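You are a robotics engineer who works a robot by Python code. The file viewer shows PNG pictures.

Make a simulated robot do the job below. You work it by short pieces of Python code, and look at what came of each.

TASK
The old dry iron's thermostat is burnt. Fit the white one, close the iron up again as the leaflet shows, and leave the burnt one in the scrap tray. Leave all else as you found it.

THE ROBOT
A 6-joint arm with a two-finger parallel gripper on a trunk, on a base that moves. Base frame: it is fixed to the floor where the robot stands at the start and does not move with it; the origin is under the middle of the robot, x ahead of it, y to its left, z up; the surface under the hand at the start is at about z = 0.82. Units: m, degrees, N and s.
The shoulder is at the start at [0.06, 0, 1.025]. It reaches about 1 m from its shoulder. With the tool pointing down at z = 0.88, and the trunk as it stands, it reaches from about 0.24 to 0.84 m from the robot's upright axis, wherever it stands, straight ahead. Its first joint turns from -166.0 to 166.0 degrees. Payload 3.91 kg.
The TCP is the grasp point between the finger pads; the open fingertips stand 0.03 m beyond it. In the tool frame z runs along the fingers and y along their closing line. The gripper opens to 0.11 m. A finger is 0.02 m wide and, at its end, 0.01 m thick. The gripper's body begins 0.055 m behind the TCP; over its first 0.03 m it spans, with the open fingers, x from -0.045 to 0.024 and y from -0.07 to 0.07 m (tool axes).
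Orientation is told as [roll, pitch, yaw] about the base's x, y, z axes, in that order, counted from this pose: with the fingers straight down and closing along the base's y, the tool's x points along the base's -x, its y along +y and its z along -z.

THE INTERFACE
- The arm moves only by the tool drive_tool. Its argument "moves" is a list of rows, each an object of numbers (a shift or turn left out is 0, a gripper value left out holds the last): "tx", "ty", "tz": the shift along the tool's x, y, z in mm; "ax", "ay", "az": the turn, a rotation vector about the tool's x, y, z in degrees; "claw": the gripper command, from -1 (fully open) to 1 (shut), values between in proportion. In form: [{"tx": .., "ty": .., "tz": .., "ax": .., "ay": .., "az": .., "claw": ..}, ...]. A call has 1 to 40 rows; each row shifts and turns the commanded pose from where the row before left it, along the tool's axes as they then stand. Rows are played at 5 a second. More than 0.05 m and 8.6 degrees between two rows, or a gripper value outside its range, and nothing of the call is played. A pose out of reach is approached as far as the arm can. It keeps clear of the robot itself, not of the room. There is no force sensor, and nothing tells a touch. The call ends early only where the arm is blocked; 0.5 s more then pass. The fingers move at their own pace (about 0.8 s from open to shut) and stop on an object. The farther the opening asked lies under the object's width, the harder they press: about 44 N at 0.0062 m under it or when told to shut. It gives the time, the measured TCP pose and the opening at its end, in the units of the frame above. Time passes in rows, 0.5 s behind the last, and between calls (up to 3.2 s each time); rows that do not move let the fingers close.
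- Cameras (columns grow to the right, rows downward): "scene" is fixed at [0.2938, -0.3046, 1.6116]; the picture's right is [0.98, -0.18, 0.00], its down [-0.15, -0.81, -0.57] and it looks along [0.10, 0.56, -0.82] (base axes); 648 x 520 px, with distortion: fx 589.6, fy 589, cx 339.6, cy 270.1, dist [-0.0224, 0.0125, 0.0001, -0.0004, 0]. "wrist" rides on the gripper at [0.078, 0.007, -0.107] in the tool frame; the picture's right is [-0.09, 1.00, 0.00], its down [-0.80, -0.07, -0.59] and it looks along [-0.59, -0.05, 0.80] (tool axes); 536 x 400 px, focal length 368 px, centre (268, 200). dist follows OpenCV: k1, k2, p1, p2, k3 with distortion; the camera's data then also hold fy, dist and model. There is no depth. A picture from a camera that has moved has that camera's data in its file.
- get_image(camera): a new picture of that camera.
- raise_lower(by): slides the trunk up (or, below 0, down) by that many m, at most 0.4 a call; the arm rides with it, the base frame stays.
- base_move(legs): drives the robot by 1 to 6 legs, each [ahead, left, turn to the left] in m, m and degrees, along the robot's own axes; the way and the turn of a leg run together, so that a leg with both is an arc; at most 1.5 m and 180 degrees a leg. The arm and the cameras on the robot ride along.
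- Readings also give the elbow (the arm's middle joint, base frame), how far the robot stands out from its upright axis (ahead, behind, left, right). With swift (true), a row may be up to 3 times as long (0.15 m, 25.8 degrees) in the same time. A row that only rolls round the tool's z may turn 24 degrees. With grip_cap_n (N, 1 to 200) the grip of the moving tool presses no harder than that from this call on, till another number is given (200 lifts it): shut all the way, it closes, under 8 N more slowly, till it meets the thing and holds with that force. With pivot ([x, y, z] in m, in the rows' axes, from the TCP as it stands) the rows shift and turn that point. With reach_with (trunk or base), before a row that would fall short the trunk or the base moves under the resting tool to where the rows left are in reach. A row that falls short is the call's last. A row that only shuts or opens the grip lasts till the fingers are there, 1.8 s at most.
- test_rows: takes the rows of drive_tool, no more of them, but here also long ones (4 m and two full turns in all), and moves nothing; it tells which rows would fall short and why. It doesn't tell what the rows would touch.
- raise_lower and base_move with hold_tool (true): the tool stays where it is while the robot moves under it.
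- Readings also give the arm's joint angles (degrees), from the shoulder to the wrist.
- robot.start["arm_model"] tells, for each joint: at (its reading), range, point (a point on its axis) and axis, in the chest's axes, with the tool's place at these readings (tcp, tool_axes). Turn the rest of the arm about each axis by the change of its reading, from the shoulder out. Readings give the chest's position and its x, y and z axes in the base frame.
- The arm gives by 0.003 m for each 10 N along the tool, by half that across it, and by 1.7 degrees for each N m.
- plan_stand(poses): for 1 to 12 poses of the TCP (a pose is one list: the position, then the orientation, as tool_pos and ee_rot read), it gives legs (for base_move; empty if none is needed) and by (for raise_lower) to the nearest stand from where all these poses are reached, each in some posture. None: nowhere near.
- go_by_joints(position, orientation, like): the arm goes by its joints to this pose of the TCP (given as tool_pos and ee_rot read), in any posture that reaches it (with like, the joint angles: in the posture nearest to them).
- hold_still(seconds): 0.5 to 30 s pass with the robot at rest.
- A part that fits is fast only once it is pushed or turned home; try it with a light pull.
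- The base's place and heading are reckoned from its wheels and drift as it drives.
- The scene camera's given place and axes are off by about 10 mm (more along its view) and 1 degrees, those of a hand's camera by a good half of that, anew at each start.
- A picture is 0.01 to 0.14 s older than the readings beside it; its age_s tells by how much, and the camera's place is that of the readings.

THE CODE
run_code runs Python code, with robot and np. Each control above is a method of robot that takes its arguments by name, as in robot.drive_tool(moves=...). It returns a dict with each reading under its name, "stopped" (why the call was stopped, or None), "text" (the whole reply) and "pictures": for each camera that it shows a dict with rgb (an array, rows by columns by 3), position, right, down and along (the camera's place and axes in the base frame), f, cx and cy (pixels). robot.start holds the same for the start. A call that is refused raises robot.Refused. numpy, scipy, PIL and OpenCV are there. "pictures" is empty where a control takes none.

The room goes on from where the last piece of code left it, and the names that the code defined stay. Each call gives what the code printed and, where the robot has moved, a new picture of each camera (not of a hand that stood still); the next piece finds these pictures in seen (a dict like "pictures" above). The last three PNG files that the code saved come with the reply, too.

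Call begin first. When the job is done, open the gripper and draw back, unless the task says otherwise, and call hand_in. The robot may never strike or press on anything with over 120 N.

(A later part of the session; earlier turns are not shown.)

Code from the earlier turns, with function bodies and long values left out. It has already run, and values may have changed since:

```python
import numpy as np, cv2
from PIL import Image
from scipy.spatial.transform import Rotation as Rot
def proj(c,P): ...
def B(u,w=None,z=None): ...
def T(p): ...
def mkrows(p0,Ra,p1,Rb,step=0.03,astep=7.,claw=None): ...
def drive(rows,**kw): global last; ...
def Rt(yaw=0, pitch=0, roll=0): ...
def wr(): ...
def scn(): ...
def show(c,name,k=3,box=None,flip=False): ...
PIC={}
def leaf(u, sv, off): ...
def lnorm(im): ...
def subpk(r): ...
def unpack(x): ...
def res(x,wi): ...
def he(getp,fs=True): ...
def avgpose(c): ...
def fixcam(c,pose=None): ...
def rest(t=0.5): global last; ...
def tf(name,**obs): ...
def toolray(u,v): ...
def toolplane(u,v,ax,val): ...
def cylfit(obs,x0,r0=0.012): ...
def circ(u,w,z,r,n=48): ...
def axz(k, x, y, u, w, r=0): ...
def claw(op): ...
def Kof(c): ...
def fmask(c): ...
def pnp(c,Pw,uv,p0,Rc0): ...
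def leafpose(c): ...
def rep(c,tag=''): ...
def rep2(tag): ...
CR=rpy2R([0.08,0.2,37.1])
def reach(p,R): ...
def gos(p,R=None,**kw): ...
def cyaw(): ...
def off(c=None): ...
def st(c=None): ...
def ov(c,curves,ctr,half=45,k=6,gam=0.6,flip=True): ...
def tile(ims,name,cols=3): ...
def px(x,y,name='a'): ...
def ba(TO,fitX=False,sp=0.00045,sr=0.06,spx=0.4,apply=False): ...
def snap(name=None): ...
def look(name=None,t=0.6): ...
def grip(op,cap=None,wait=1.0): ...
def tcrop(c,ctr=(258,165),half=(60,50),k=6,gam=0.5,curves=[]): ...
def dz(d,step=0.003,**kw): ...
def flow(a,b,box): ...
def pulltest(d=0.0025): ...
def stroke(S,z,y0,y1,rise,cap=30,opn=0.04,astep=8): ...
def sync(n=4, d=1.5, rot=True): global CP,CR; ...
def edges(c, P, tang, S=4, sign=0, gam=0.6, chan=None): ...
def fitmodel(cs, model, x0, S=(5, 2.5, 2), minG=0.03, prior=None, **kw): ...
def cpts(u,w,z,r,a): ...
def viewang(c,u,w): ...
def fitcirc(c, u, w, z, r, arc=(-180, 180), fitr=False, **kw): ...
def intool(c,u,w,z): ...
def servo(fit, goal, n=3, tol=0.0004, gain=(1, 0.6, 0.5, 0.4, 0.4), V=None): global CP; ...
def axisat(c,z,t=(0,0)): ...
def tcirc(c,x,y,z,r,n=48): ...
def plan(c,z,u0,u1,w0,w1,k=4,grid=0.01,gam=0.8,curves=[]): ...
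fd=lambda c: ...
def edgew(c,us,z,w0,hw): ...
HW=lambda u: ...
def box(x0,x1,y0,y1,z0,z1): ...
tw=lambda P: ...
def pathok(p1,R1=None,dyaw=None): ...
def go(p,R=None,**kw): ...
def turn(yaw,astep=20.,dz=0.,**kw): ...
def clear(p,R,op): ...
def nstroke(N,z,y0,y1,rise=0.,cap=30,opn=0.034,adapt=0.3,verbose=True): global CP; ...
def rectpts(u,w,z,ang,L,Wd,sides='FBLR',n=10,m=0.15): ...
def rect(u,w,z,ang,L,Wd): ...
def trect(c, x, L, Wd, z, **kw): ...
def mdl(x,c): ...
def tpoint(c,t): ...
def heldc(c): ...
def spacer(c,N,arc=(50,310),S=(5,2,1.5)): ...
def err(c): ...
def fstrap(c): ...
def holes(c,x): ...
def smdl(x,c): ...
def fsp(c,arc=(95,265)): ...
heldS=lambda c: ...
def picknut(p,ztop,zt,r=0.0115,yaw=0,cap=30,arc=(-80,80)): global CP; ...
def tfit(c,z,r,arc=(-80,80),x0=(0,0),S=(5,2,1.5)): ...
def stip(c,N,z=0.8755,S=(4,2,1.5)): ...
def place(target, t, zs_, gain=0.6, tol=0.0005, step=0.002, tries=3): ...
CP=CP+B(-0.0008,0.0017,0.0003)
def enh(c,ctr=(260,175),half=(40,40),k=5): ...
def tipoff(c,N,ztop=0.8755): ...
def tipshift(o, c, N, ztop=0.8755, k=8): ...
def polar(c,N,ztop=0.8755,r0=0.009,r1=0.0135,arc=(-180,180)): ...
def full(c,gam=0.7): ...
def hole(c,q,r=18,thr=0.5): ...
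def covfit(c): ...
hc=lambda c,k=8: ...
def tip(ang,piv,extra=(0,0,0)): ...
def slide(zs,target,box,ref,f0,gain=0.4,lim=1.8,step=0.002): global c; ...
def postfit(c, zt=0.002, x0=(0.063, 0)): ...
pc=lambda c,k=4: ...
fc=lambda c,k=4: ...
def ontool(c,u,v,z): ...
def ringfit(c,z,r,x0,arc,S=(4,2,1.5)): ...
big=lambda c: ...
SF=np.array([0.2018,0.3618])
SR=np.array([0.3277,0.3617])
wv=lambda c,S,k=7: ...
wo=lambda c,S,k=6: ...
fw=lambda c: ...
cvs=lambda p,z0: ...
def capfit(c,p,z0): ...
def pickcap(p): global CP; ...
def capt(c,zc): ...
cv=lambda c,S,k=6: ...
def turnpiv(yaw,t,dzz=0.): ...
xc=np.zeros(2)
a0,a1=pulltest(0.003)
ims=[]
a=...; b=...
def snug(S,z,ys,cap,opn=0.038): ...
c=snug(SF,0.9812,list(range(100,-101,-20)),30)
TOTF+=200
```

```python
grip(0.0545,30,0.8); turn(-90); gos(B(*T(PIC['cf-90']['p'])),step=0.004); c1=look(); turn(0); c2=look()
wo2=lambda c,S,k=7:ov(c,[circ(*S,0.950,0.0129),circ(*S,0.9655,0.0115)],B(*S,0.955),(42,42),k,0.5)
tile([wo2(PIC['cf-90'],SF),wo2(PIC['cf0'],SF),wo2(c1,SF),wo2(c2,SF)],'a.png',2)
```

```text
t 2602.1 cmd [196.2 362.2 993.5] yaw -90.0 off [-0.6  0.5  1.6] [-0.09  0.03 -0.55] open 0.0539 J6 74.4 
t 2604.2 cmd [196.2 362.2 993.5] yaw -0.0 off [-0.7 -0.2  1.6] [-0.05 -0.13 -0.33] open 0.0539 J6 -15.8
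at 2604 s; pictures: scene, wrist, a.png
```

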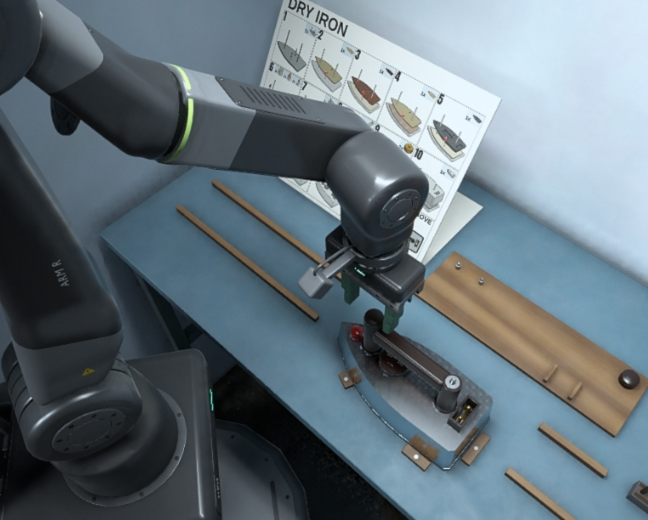

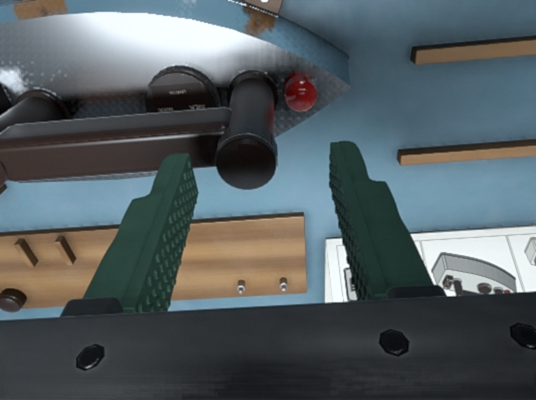

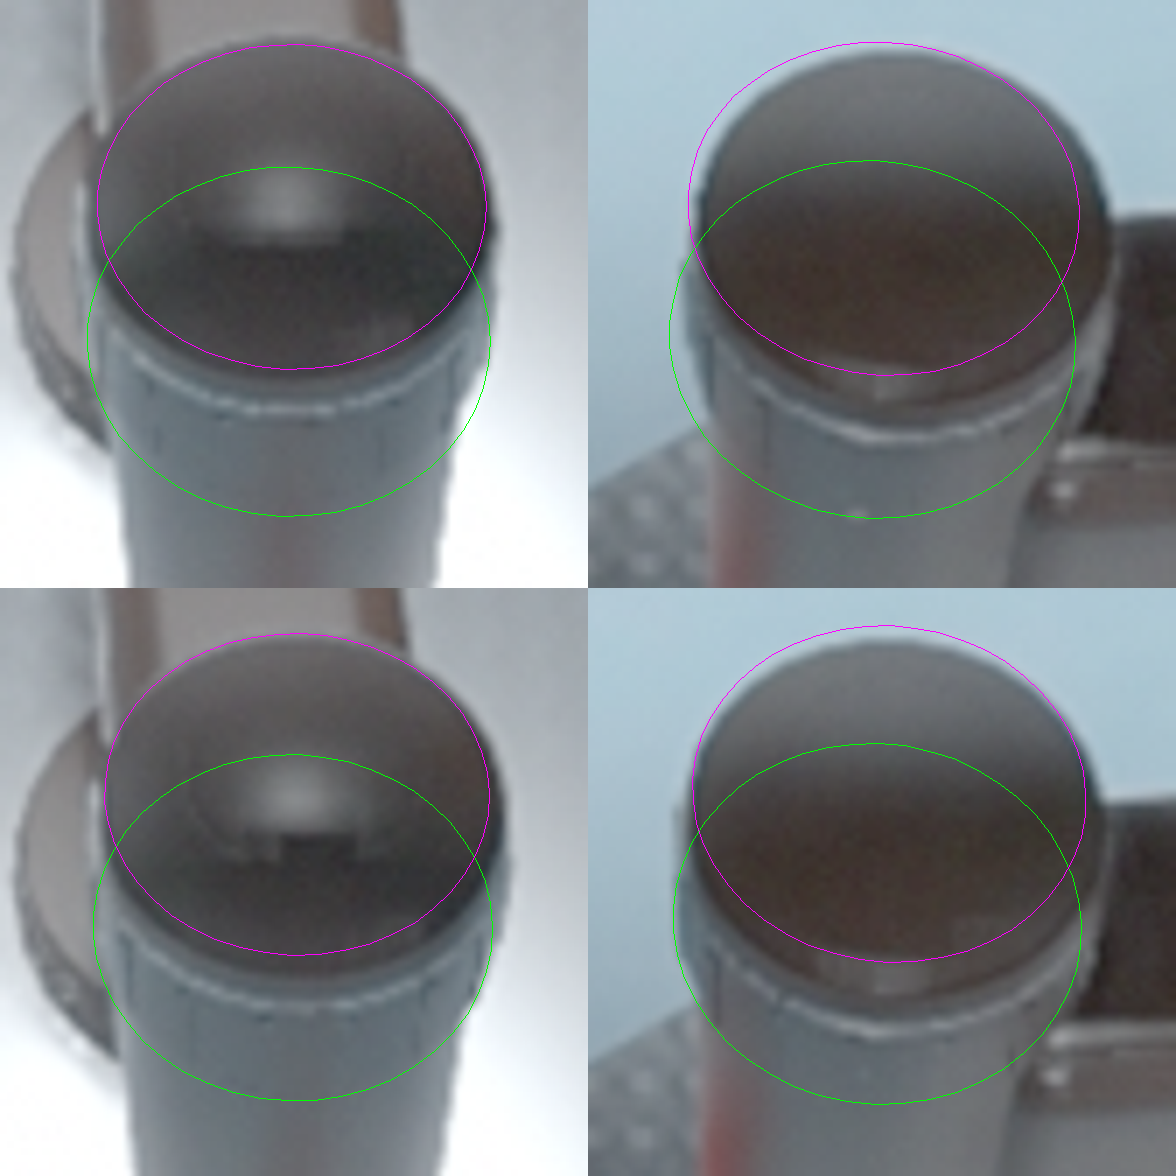

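```python
def unwrap(c,S,z0=0.951,z1=0.9615,r=0.0128,arc=(-70,70),fit=True):
    a=viewang(c,*S)+np.pi+np.radians(np.arange(*arc,0.15)); zz=np.linspace(z1,z0,50)
    P=B(np.c_[np.tile(S[0]+r*np.cos(a),len(zz)),np.tile(S[1]+r*np.sin(a),len(zz)),np.repeat(zz,len(a))])
    q=proj(c,P).reshape(len(zz),len(a),2).astype(np.float32)
    g=cv2.remap(c['rgb'].astype(np.float32).mean(2),q[...,0],q[...,1],cv2.INTER_CUBIC)
    e=g-cv2.blur(g,(101,1)); return Image.fromarray(np.clip(128+e*14,0,255).astype(np.uint8)).convert('RGB')
gos(B(*SF,0.9935),step=0.004); grip(0.038,40,0.6); turn(-40,astep=16); gos(B(*SF,0.980),Rt(-40),step=0.003); c=look(); print(grip(0,40,0.8)); S=[]
turn(-75,astep=10)
for y in range(-78,-103,-3):
    turn(y); c=look(); S.append(c)
TOTF+=62
def tunwrap(c,zt0=0.020,zt1=0.031,r=0.0128,arc=(-70,70),x0=(0,-0.0004)):
    a=np.radians(np.arange(*arc,0.15)); zz=np.linspace(zt0,zt1,60)
    P=c['p']+np.c_[np.tile(x0[0]+r*np.cos(a),len(zz)),np.tile(x0[1]+r*np.sin(a),len(zz)),np.repeat(zz,len(a))]@c['R'].T
    q=proj(c,P).reshape(len(zz),len(a),2).astype(np.float32)
    g=cv2.remap(c['rgb'].astype(np.float32).mean(2),q[...,0],q[...,1],cv2.INTER_CUBIC)
    e=g-cv2.blur(g,(101,1)); return Image.fromarray(np.clip(128+e*14,0,255).astype(np.uint8)).convert('RGB')
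tile([tunwrap(c) for c in S],'a.png',1)
```

```text
t 2609.5 cmd [201.8 361.8 980. ] yaw -40.0 off [-1.2  0.8  0.1] [-0.2   0.08 -0.17] open 0.038 J6 23.0 
0.0249
t 2613.3 cmd [201.8 361.8 980. ] yaw -78.0 off [-0.3  0.7  1.4] [-0.09  0.02  0.16] open 0.0243 J6 60.7 
t 2614.5 cmd [201.8 361.8 980. ] yaw -81.0 off [-0.9  0.5  0.6] [-0.21  0.05 -0.03] open 0.0243 J6 64.0 
t 2615.5 cmd [201.8 361.8 980. ] yaw -84.0 off [-1.3  0.6  0.9] [-0.21  0.06  0.16] open 0.0243 J6 66.8 
t 2616.7 cmd [201.8 361.8 980. ] yaw -87.0 off [-1.1  0.1  1.9] [ 0.03 -0.03 -0.16] open 0.0243 J6 70.0 
t 2617.7 cmd [201.8 361.8 980. ] yaw -90.0 off [-0.9  1.   1.8] [-0.14 -0.09  0.17] open 0.0245 J6 72.8 
t 2618.7 cmd [201.8 361.8 980. ] yaw -93.0 off [-1.   1.   1.1] [-0.13 -0.09  0.16] open 0.0245 J6 75.9 
t 2619.8 cmd [201.8 361.8 980. ] yaw -96.0 off [-1.   0.6  1.1] [-0.22 -0.25  0.25] open 0.0245 J6 79.0 
t 2620.9 cmd [201.8 361.8 980. ] yaw -99.0 off [-0.9  1.1  1.2] [-0.25  0.21  0.23] open 0.0245 J6 81.5 
t 2622.2 cmd [201.8 361.8 980. ] yaw -102.0 off [-1.1  0.6  1.2] [-0.06 -0.04 -0.02] open 0.0245 J6 84.8
at 2622 s; pictures: scene, wrist, a.png
```

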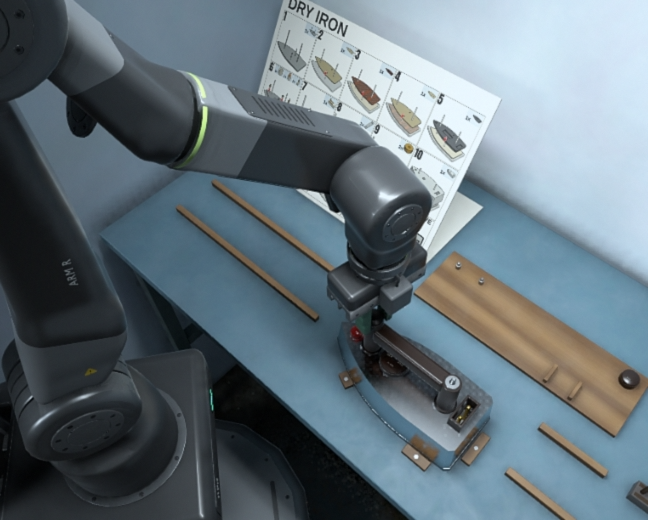

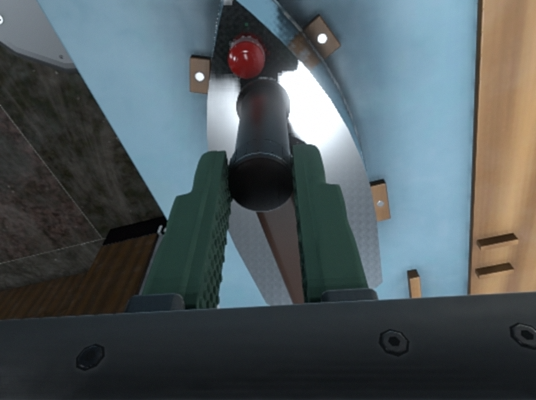

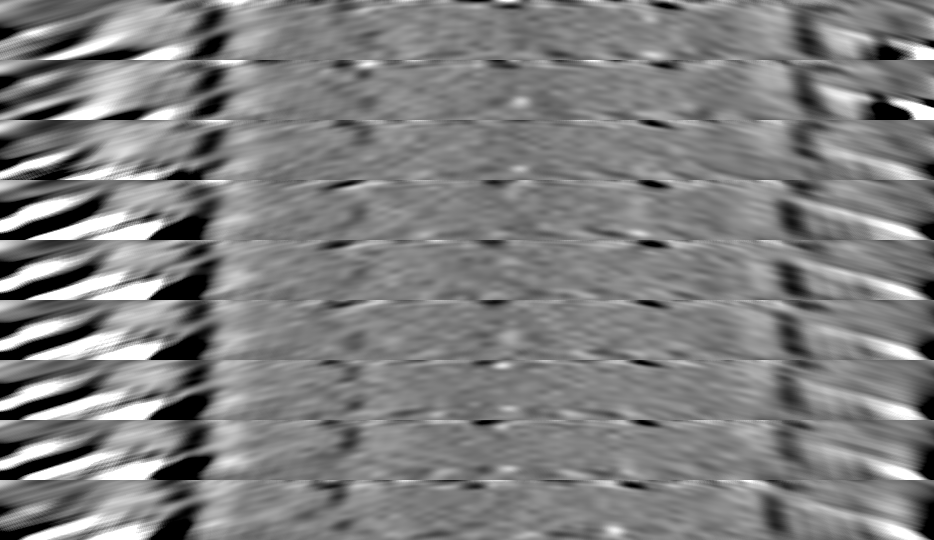

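```python
S=[c]
for y in range(-108,-163,-6):
    turn(y); c=look(); S.append(c)
TOTF+=60
tile([tunwrap(c,0.017,0.029) for c in S],'a.png',1)
```

```text
t 2623.3 cmd [201.8 361.8 980. ] yaw -108.0 off [-0.9  0.9  1.5] [-0.16 -0.05  0.02] open 0.0248 J6 91.0 
t 2624.4 cmd [201.8 361.8 980. ] yaw -114.0 off [-0.7  0.9  1.4] [-0.26  0.01  0.26] open 0.0246 J6 96.7 
t 2625.5 cmd [201.8 361.8 980. ] yaw -120.0 off [0.4 0.5 0.3] [-0.25 -0.    0.12] open 0.0246 J6 102.7 
t 2626.6 cmd [201.8 361.8 980. ] yaw -126.0 off [ 1.4 -0.5  0.4] [ 0.23  0.14 -0.19] open 0.0244 J6 108.4 
t 2627.7 cmd [201.8 361.8 980. ] yaw -132.0 off [-0.  -0.2  1.2] [-0.09 -0.05 -0.02] open 0.0243 J6 114.8 
t 2628.9 cmd [201.8 361.8 980. ] yaw -138.0 off [-0.7  1.   1.1] [-0.08 -0.08 -0.1 ] open 0.0241 J6 121.1 
t 2630.0 cmd [201.8 361.8 980. ] yaw -144.0 off [-0.   0.7  0.7] [-0.07 -0.17 -0.1 ] open 0.0244 J6 127.2 
t 2631.1 cmd [201.8 361.8 980. ] yaw -150.0 off [-0.6  0.6  0.8] [-0.15 -0.21 -0.06] open 0.0247 J6 133.2 
t 2632.2 cmd [201.8 361.8 980. ] yaw -156.0 off [0.3 1.  0.8] [-0.29 -0.18  0.25] open 0.0247 J6 138.9 
t 2633.3 cmd [201.8 361.8 980. ] yaw -162.0 off [-0.3  1.9  1.1] [0.13 0.08 0.01] open 0.0247 J6 144.5
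at 2633 s; pictures: scene, wrist, a.png
```

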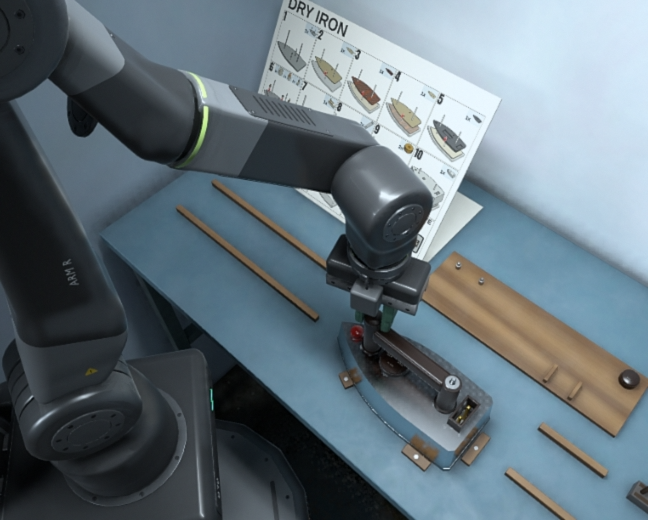

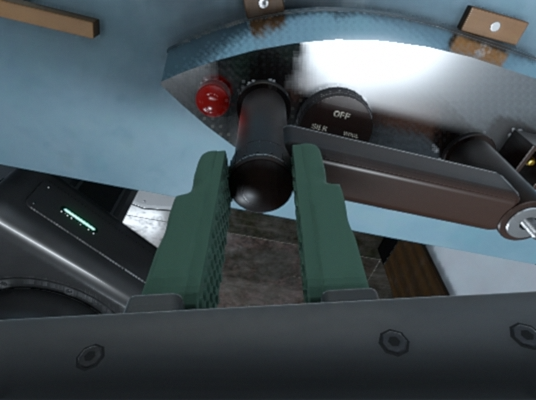

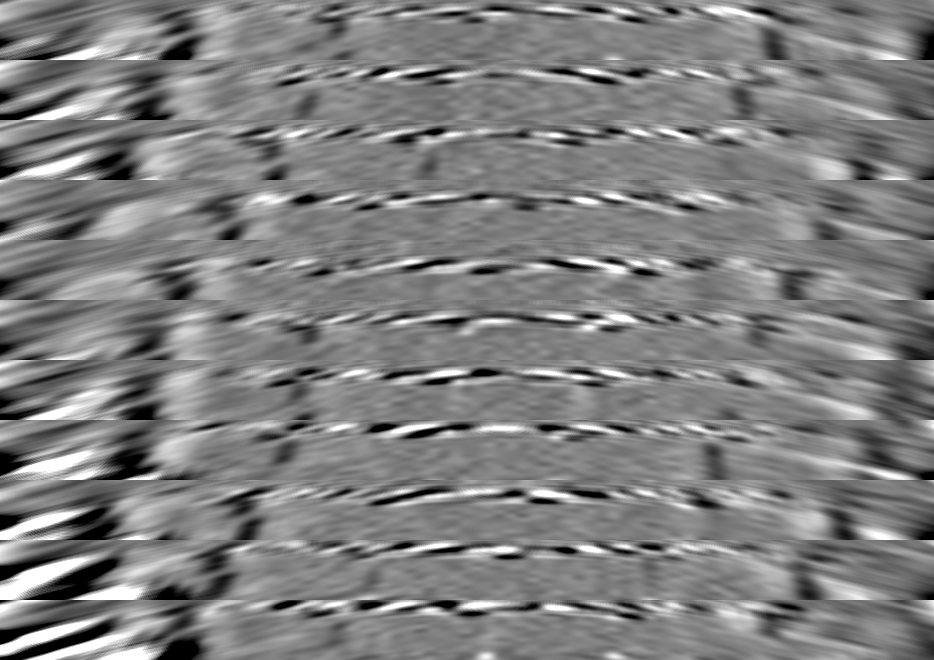

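```python
grip(0.038,40,0.6); turn(-30,astep=16); gos(B(*SF,0.980),Rt(-30)); c=look(); print(grip(0,40,0.8)); S=[]
turn(-72,astep=10)
for y in range(-76,-109,-4):
    turn(y); rest(0.5); c=snap(); S.append(c); print(round(float(off(c)[1][2]),2),end=' ')
TOTF+=78
tile([tunwrap(c,0.018,0.030) for c in S],'a.png',1)
```

```text
t 2637.9 cmd [201.8 361.8 980. ] yaw -30.0 off [0.2 0.6 2. ] [-0.08 -0.14 -0.43] open 0.0376 J6 13.5 
0.0249
0.21 -0.11 0.18 0.16 -0.09 -0.05 0.22 0.37 -0.06
at 2651 s; pictures: scene, wrist, a.png
```

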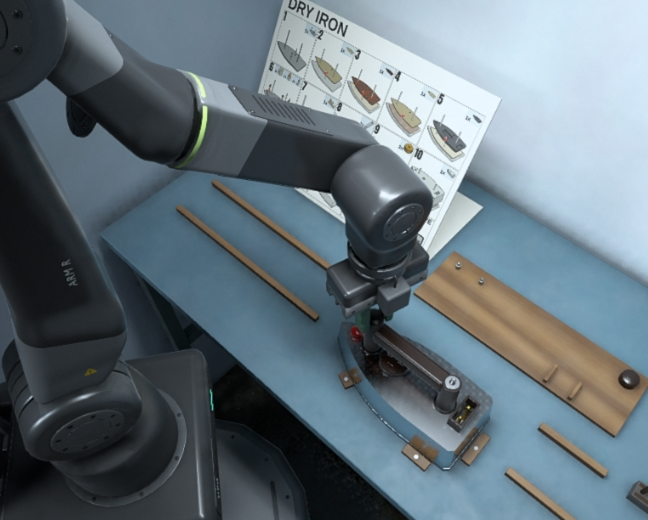

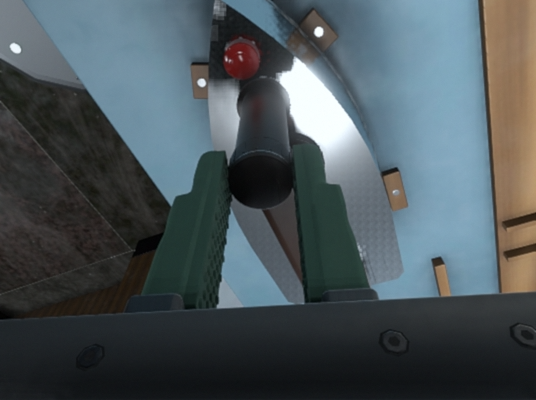

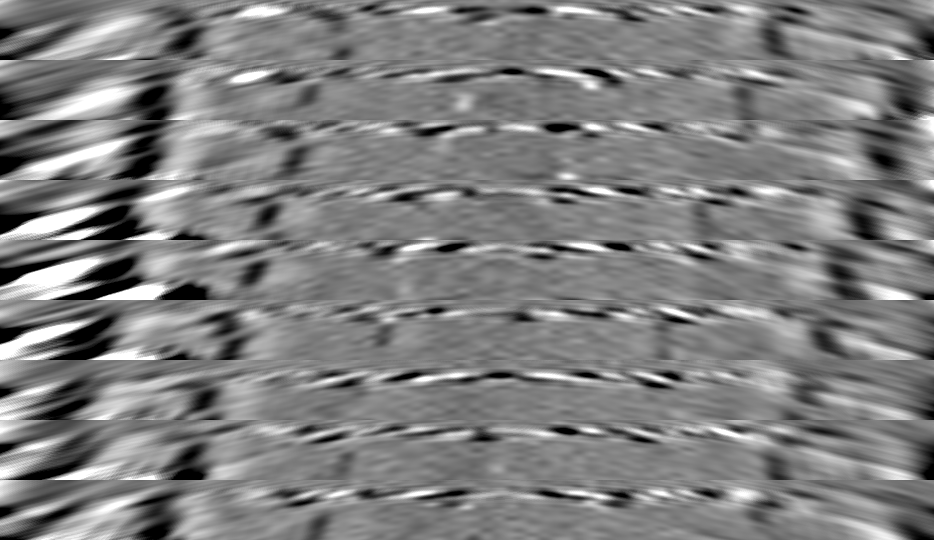

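```python
grip(0.042,30,0.8); dz(0.006,step=0.003); gos(B(*SF,1.012),step=0.006); turn(0)
pR=np.array([0.4965,0.586]); gos(B(0.35,0.49,1.01),step=0.025); gos(B(*pR,0.97),step=0.025); gos(B(*pR,0.895),step=0.015); gos(B(*pR,0.888),step=0.003); sync(3); gos(B(*pR,0.882),Rt(0),step=0.003); c=look()
x=capfit(c,pR,0.828); print(x); tile([ov(c,cvs(x[0],0.828),(260,160),(50,50),6,0.5)],'a.png',1)
```

```text
sync [-0.  -1.3  1.5] sd [0.8 0.6 0.4] [-0.13  0.01 -0.22]
t 2667.9 cmd [496.5 586.  882. ] yaw -0.0 off [-1.2 -0.3  1.9] [-0.08  0.   -0.21] open 0.0419 J6 -34.9 
(array([0.4959, 0.5864]), (48, 0.24))
at 2668 s; pictures: scene, wrist, a.png
```

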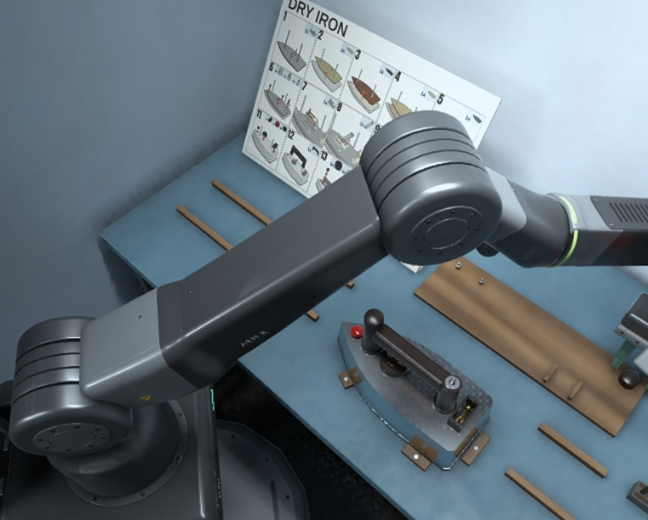

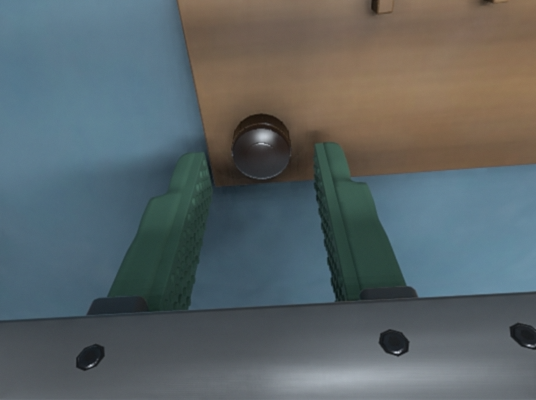

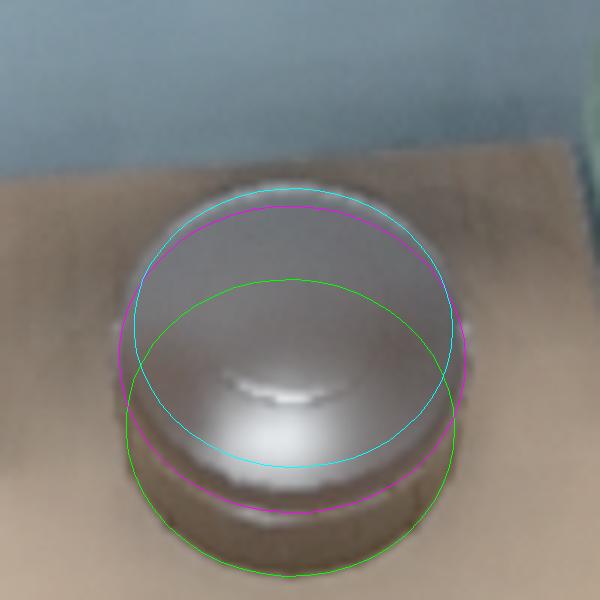

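```python
pR=x[0]; im,a,b=pickcap(pR); zc=a['p'][2]-0.828; print(zc,capt(a,zc),capt(b,zc))
tile([im,ov(a,cvs(T(a['p'])[:2],0.828),(260,175),(48,50),5,0.6),ov(b,cvs(T(b['p'])[:2],b['p'][2]-zc),(260,175),(48,50),5,0.6)],'a.png',3)
```

```text
err [0.63 0.78] z 883.9
  err [-0.57  0.59] z 882.7
[0.4959 0.5852] (48, 0.29)
t 2670.7 cmd [496.9 586.5 882. ] yaw -0.0 off [-0.5 -1.8  0.7] [-0.11 -0.03 -0.25] open 0.0419 J6 -35.0 
t 2673.3 cmd [496.6 586.9 868. ] yaw -0.0 off [-0.3  0.2 -1.1] [-0.12 -0.04 -0.24] open 0.0419 J6 -34.9 
   e [-0.41 -1.81]
t 2675.3 cmd [496.4 585.8 859.7] yaw -0.0 off [ 1.2 -0.9  0.4] [-0.11 -0.04 -0.21] open 0.0419 J6 -35.1 
   e [-1.75  0.39]
t 2676.7 cmd [495.3 586.  859.7] yaw -0.0 off [ 1.1 -0.6 -0.4] [-0.1   0.02 -0.25] open 0.0419 J6 -35.0 
   e [-0.49 -0.2 ]
grip 0.0247
t 2680.5 cmd [495.3 586.  859.7] yaw -0.0 off [ 0.6 -0.4  0.7] [ 0.03 -0.27 -0.24] open 0.0247 J6 -34.9 
t 2683.0 cmd [495.3 586.  884.7] yaw -0.0 off [ 0.6 -0.7  0.1] [ 0.03 -0.29 -0.25] open 0.0247 J6 -34.9 
0.032388353000486814 (array([-0.0003, -0.0005]), (23, 0.05)) (array([-0.0001, -0.0004]), (23, 0.07))
at 2683 s; pictures: scene, wrist, a.png
```

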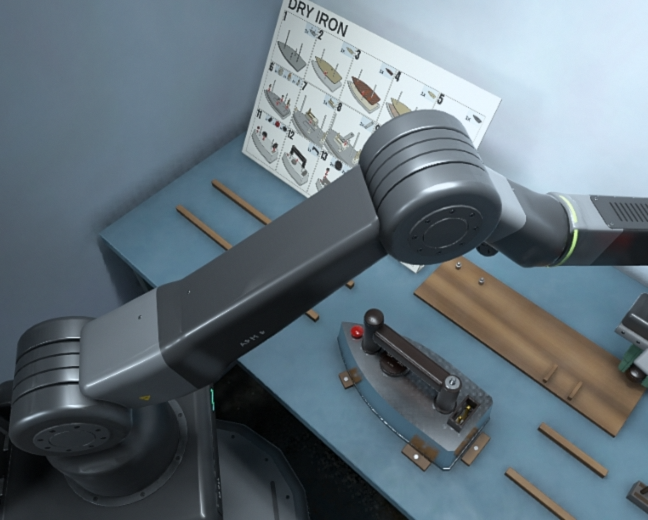

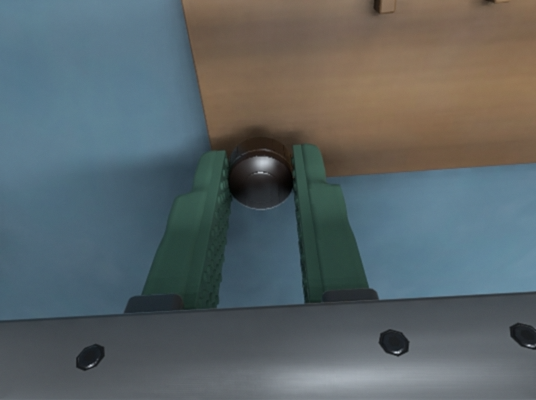

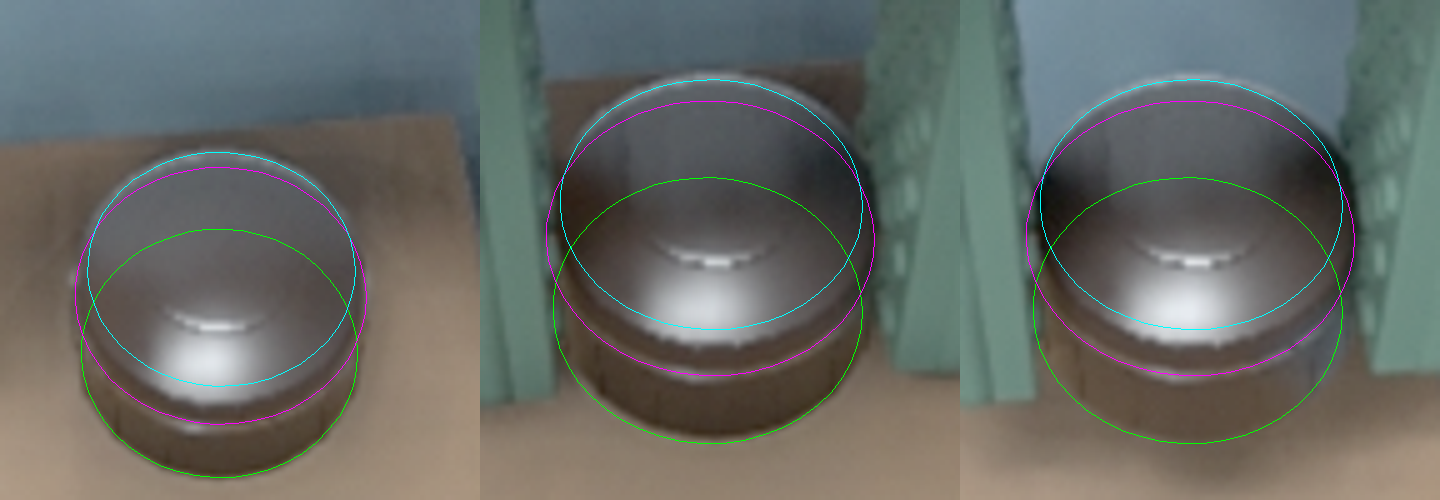

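```python
xc=np.array([0.0,-0.0004]); zc=0.032
gos(np.r_[CP[:2],0.96],step=0.015); gos(B(0.40,0.46,1.032),step=0.02); gos(B(*SR,1.032),step=0.015); V={}; V['R0']=look(); turn(90,astep=12); V['R90']=look(); dz(-0.002); V['R90b']=look()
ims=[]
for k,c in V.items():
    x=fitcirc(c,*SR,0.950,0.009,arc=(40,320),S=(4,2,1.5)); print(k,x)
    ims.append(ov(c,[circ(*SR,0.960,0.0018),circ(*x[0],0.950,0.009),B(*SR,0.960)[None]],B(*SR,0.953),(28,28),8,0.6))
tile(ims,'a.png',3)
```

```text
t 2689.5 cmd [ 327.7  361.7 1032. ] yaw -0.0 off [-0.7 -0.6  0.7] [-0.3   0.01 -0.26] open 0.0247 J6 -33.8 
t 2692.0 cmd [ 327.7  361.7 1032. ] yaw 90.0 off [ 0.3 -0.2 -0.1] [-0.2   0.02 -0.44] open 0.0247 J6 -123.7 
t 2693.0 cmd [ 327.7  361.7 1030. ] yaw 90.0 off [ 0.1 -1.9  0.2] [-0.21 -0.   -0.48] open 0.0247 J6 -123.6 
R0 (array([0.327 , 0.3601]), (56, 0.26))
R90 (array([0.3271, 0.3619]), (56, 0.17))
R90b (array([0.3272, 0.3603]), (56, 0.1))
at 2693 s; pictures: scene, wrist, a.png
```

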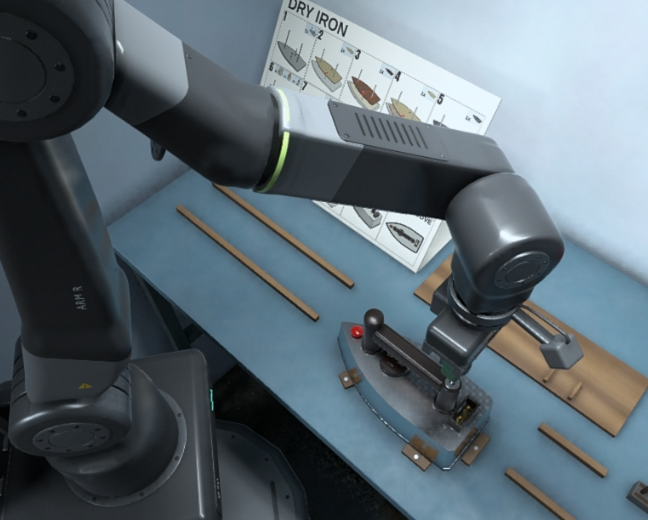

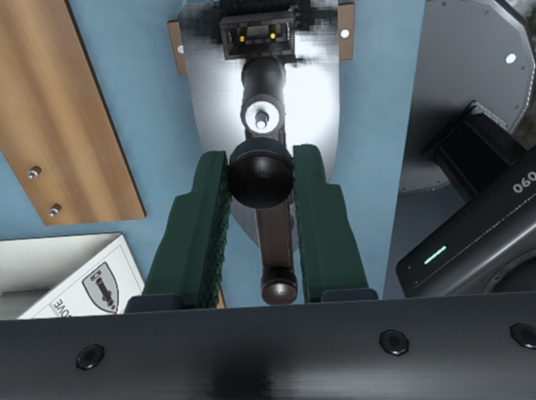

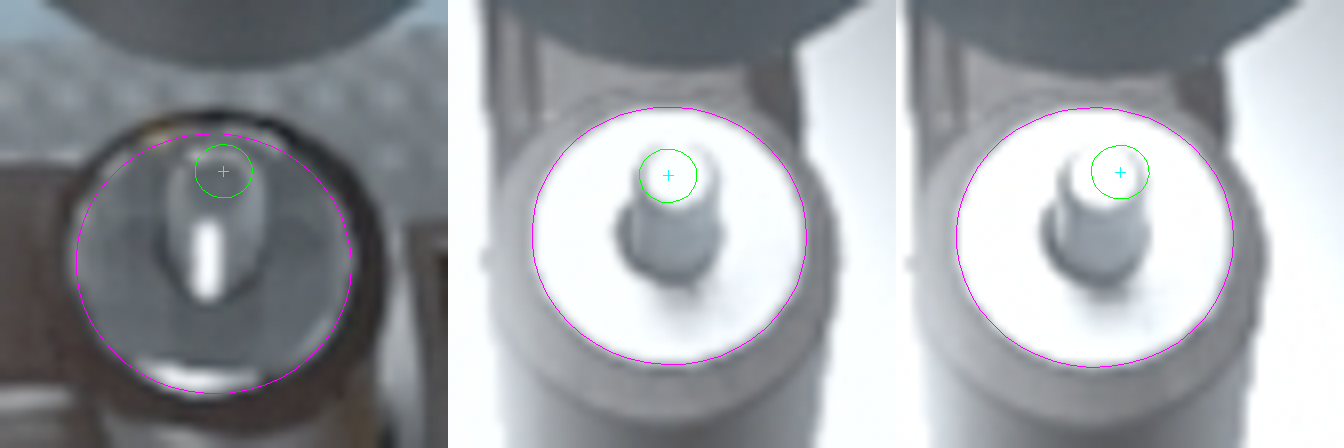

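```python
SR=np.array([0.3276,0.3614])
gos(CP+B(0,0.0003,-0.018),step=0.004); c=look(); x1=fitcirc(c,*SR,0.950,0.009,arc=(100,260),S=(4,2,1.5)); print(x1,np.round((x1[0]-axisat(c,0.95,xc))*1000,2)); i1=cv(c,SR,5)
gos(np.r_[CP[:2],0.9965],step=0.003); c=look(); x1=fitcirc(c,*SR,0.950,0.009,arc=(130,230),S=(4,2,1.5)); print(x1,np.round((x1[0]-axisat(c,0.95,xc))*1000,2),np.round((SR-tpoint(c,[*xc,zc])[:2])*1000,2))
tile([i1,cv(c,SR,5)],'a.png',2)
```

```text
t 2695.2 cmd [ 327.7  362.  1012. ] yaw 90.0 off [ 0.2 -1.3 -0.3] [-0.18  0.02 -0.52] open 0.0247 J6 -123.5 
(array([0.3286, 0.3607]), (32, 0.07)) [ 0.71 -0.16]
t 2697.3 cmd [327.7 362.  996.5] yaw 90.0 off [-0.5 -1.5 -1.2] [-0.24  0.02 -0.49] open 0.0247 J6 -123.6 
(array([0.3273, 0.3606]), (18, 0.06)) [ 0.09 -0.12] [0.39 0.59]
at 2697 s; pictures: scene, wrist, a.png
```

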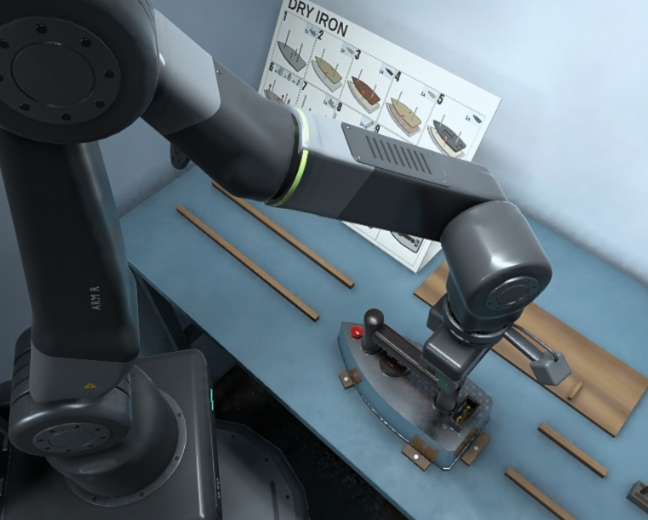

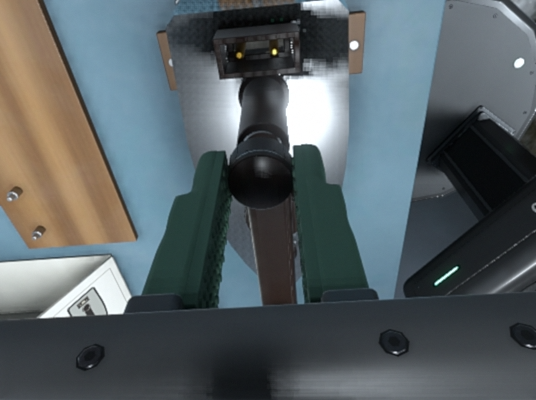

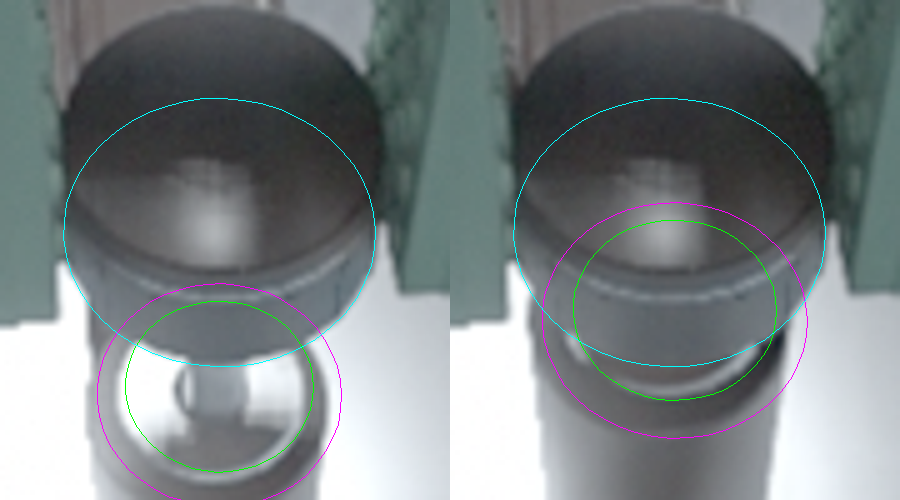

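```python
gos(CP+B(0.0002,0.0004,0)); c=look(); cref=c; ims=[]
for z in (0.994,0.9915,0.989,0.9868,0.9852):
    gos(np.r_[CP[:2],z],step=0.001); c=look(); fl=flow(cref,c,(235,150,287,205)); print('  e',np.round((SR-tpoint(c,[*xc,zc])[:2])*1000,2),fl); ims.append(cv(c,SR,4))
    if off(c)[0][2]>1.5 or abs(fl[1])>0.8: print('held up'); break
tile(ims,'a.png',3)
```

```text
t 2698.5 cmd [327.9 362.4 996.5] yaw 90.0 off [ 0.9 -0.3 -1.5] [-0.23  0.04 -0.52] open 0.0247 J6 -123.6 
t 2700.2 cmd [327.9 362.4 994. ] yaw 90.0 off [ 0.8  1.  -0.9] [-0.23  0.08 -0.49] open 0.0247 J6 -123.6 
  e [-1.04 -2.26] [-0.03  0.01  1.  ]
t 2701.4 cmd [327.9 362.4 991.5] yaw 90.0 off [-0.6 -0.3  0.5] [-0.19  0.04 -0.52] open 0.0247 J6 -123.5 
  e [ 0.35 -1.01] [-0.    0.01  1.  ]
t 2702.9 cmd [327.9 362.4 989. ] yaw 90.0 off [-0.8 -1.2 -0.1] [-0.23  0.07 -0.49] open 0.0247 J6 -123.5 
  e [ 0.56 -0.09] [0.   0.02 1.  ]
t 2704.3 cmd [327.9 362.4 986.8] yaw 90.0 off [-1.5 -0.9 -0.7] [-0.28  0.12 -0.47] open 0.0247 J6 -123.5 
  e [ 1.22 -0.37] [0.04 0.02 1.  ]
t 2705.7 cmd [327.9 362.4 985.2] yaw 90.0 off [-0.4 -1.4  0.3] [-0.05  0.13  0.1 ] open 0.0247 J6 -124.2 
  e [0.17 0.  ] [ 0.11 -0.16  0.99]
at 2706 s; pictures: scene, wrist, a.png
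```

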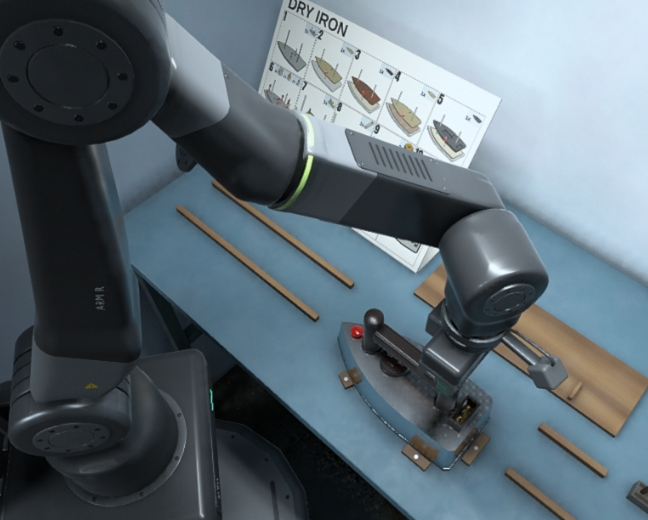

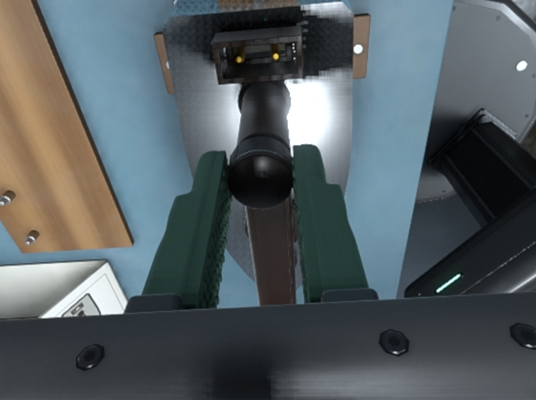

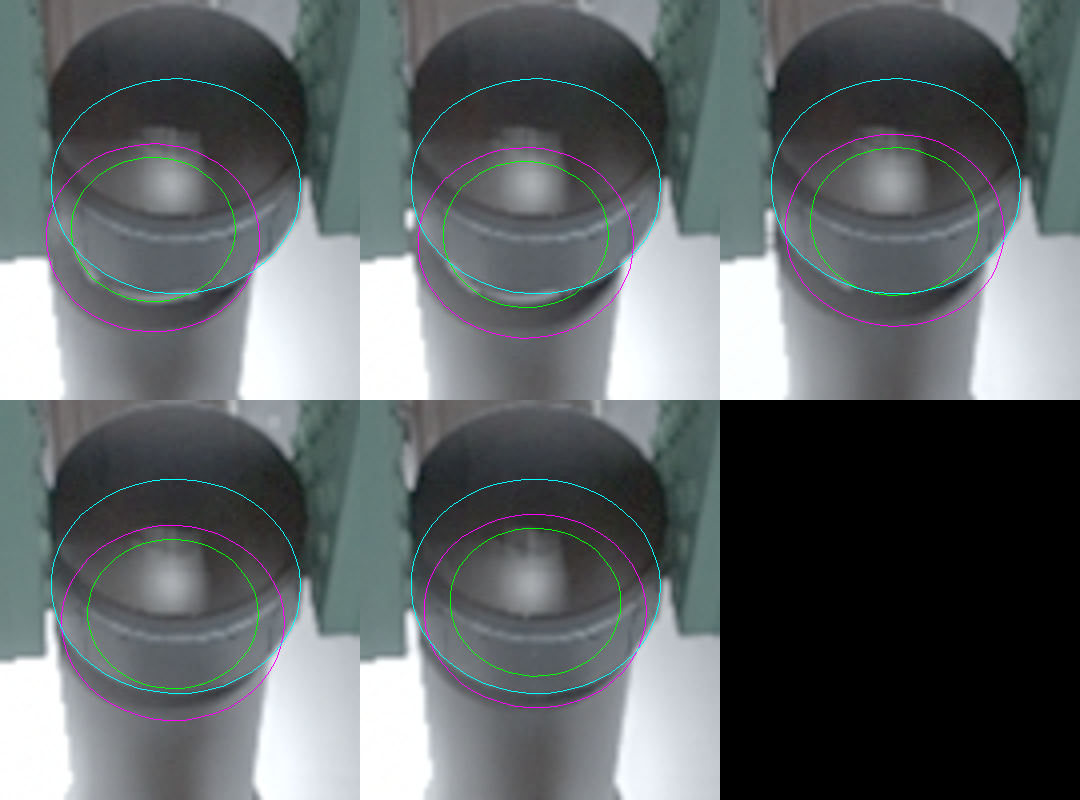

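```python
dz(-0.001); c=look(); turn(0,astep=8,dz=-0.0008); c=look(); TOTR=90; ims=[cv(c,SR,4)]
a,b=nstroke(SR,0.984,125,-35,rise=-0.001,cap=20,opn=0.038); TOTR+=160; ims+=[cv(a,SR,4),cv(b,SR,4)]
a0,a1=pulltest(0.003); ims+=[cv(a1,SR,4)]; dz(-0.002)
tile(ims,'a.png',4)
```

```text
t 2706.6 cmd [327.9 362.4 984.2] yaw 90.0 off [-0.4 -1.4  1.3] [0.03 0.13 0.1 ] open 0.0247 J6 -124.2 
t 2710.0 cmd [327.9 362.4 983.4] yaw -0.0 off [ 0.  -0.1  1.4] [-0.16  0.05 -0.23] open 0.0247 J6 -33.8 
  free [0.4 0.1 0.5] grip 0.0251 [327.2 361.5 983.8] end [327.6 361.3 985. ] off [-0.2 -0.1  1.8] -0.43 0.0249
t 2722.4 cmd [327.7 361.4 983.2] yaw -35.0 off [-0.2 -0.1  1.8] [ 0.28  0.03 -0.44] open 0.0249 J6 1.0 
t 2723.3 cmd [327.7 361.4 986.2] yaw -35.0 off [-0.2 -0.  -1.2] [ 0.03 -0.06 -0.26] open 0.0249 J6 1.1 
  pull: dz -0.0 of 3.0
at 2724 s; pictures: scene, wrist, a.png
```

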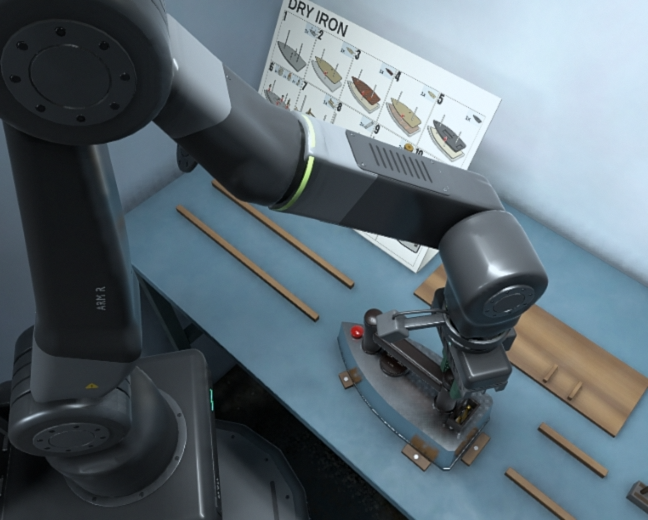

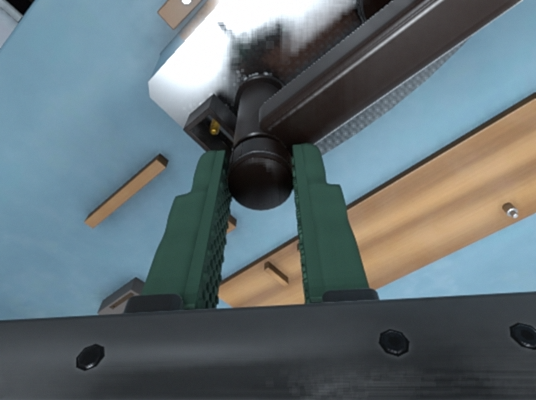

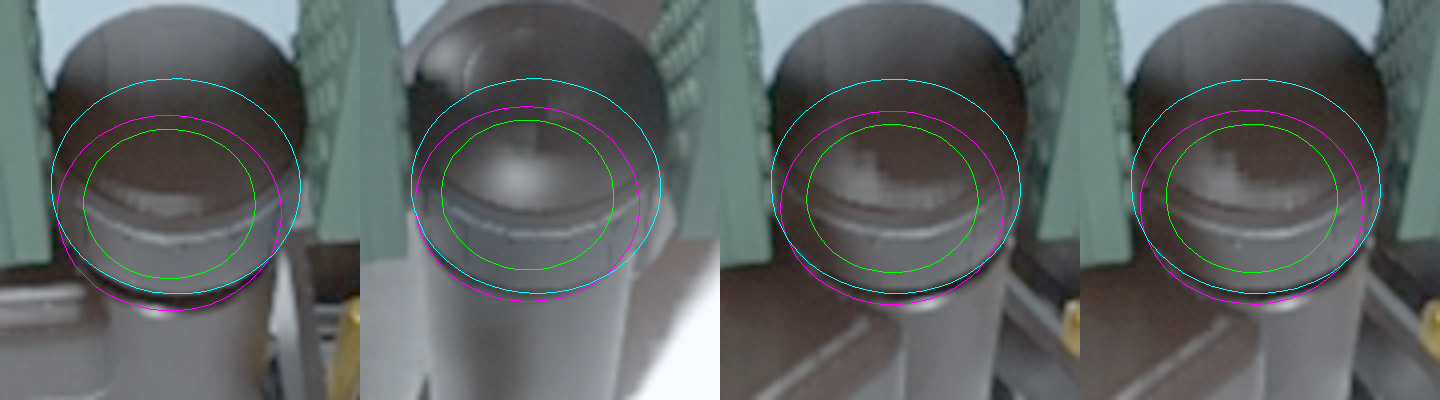

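```python
ims=[]
for i in range(4):
    a,b=nstroke(SR,0.9808+max(0,1450-TOTR)/360*0.0007,125,-165,rise=-0.0007,cap=20,opn=0.038); TOTR+=290; ims.append(cv(b,SR,4))
print(TOTR); tile(ims,'a.png',4)
```

```text
free [ 0.2  0.7 -1.5] grip 0.0253 [327.9 361.7 981.8] end [327.4 361.9 980.7] off [-0.2  0.3 -1.3] -0.38 0.0253
  free [ 0.9 -1.3  0.3] grip 0.0252 [327.8 361.7 981.8] end [328.1 362.5 981.7] off [ 0.2  1.5 -0.2] -0.38 0.0248
  free [ 0.5 -1.5 -1.3] grip 0.0249 [327.6 361.  981.6] end [327.9 360.7 980.9] off [ 0.1 -0.3 -0. ] -0.82 0.0247
  free [0.6 0.9 0.1] grip 0.0253 [328.4 361.6 981.5] end [328.2 362.  981.6] off [0.4 0.3 0.8] -0.39 0.0253
1410
at 2791 s; pictures: scene, wrist, a.png
```

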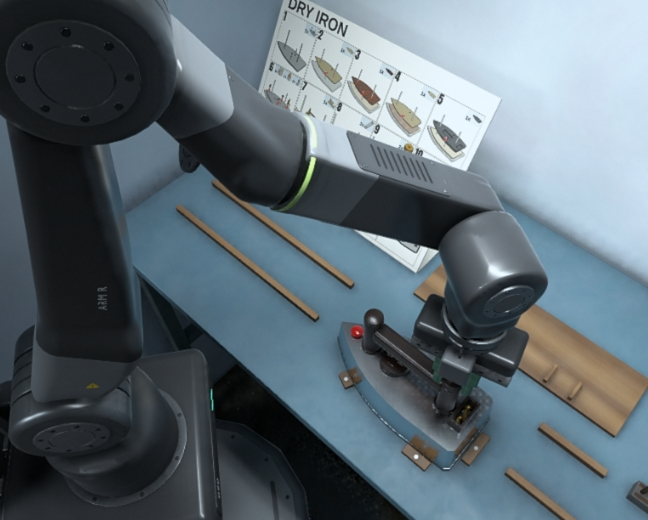

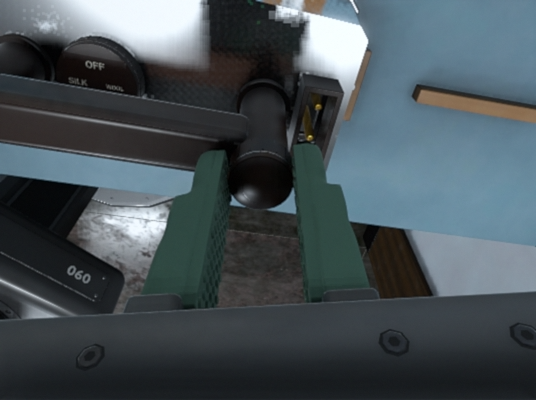

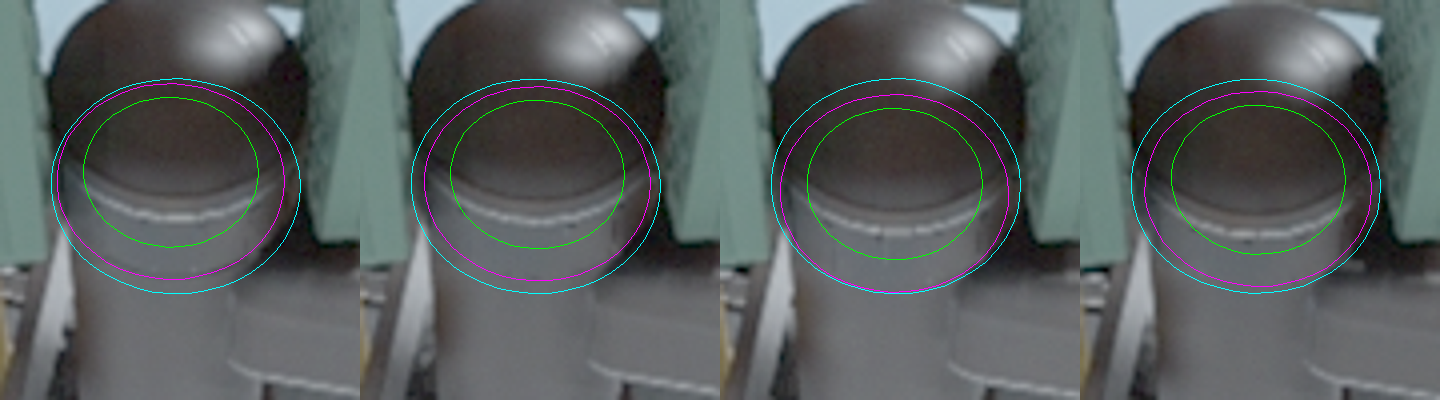

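```python
grip(0.038,30,0.6); turn(120,astep=16); gos(B(*SR,0.9805),Rt(120)); c=look(); print(grip(0,30,0.8)); S=[]
for y in (100,95,90,85, 5,0,-5,-10, -80,-85,-90,-95,-100):
    turn(y,astep=10); rest(0.5); c=snap(); S.append(c); print(round(float(off(c)[1][2]),2),end=' ')
TOTR+=220
tile([tunwrap(c,0.018,0.030) for c in S],'a.png',1)
```

```text
t 2796.8 cmd [327.6 361.4 980.5] yaw 120.0 off [-1.1 -0.5  1.7] [ 0.07 -0.19 -0.6 ] open 0.0383 J6 -153.3 
0.0247
-0.8 -0.73 -0.59 -0.84 -0.74 -0.56 -0.79 -0.44 -0.63 -0.6 -0.56 -0.75 -0.25
at 2815 s; pictures: scene, wrist, a.png
```

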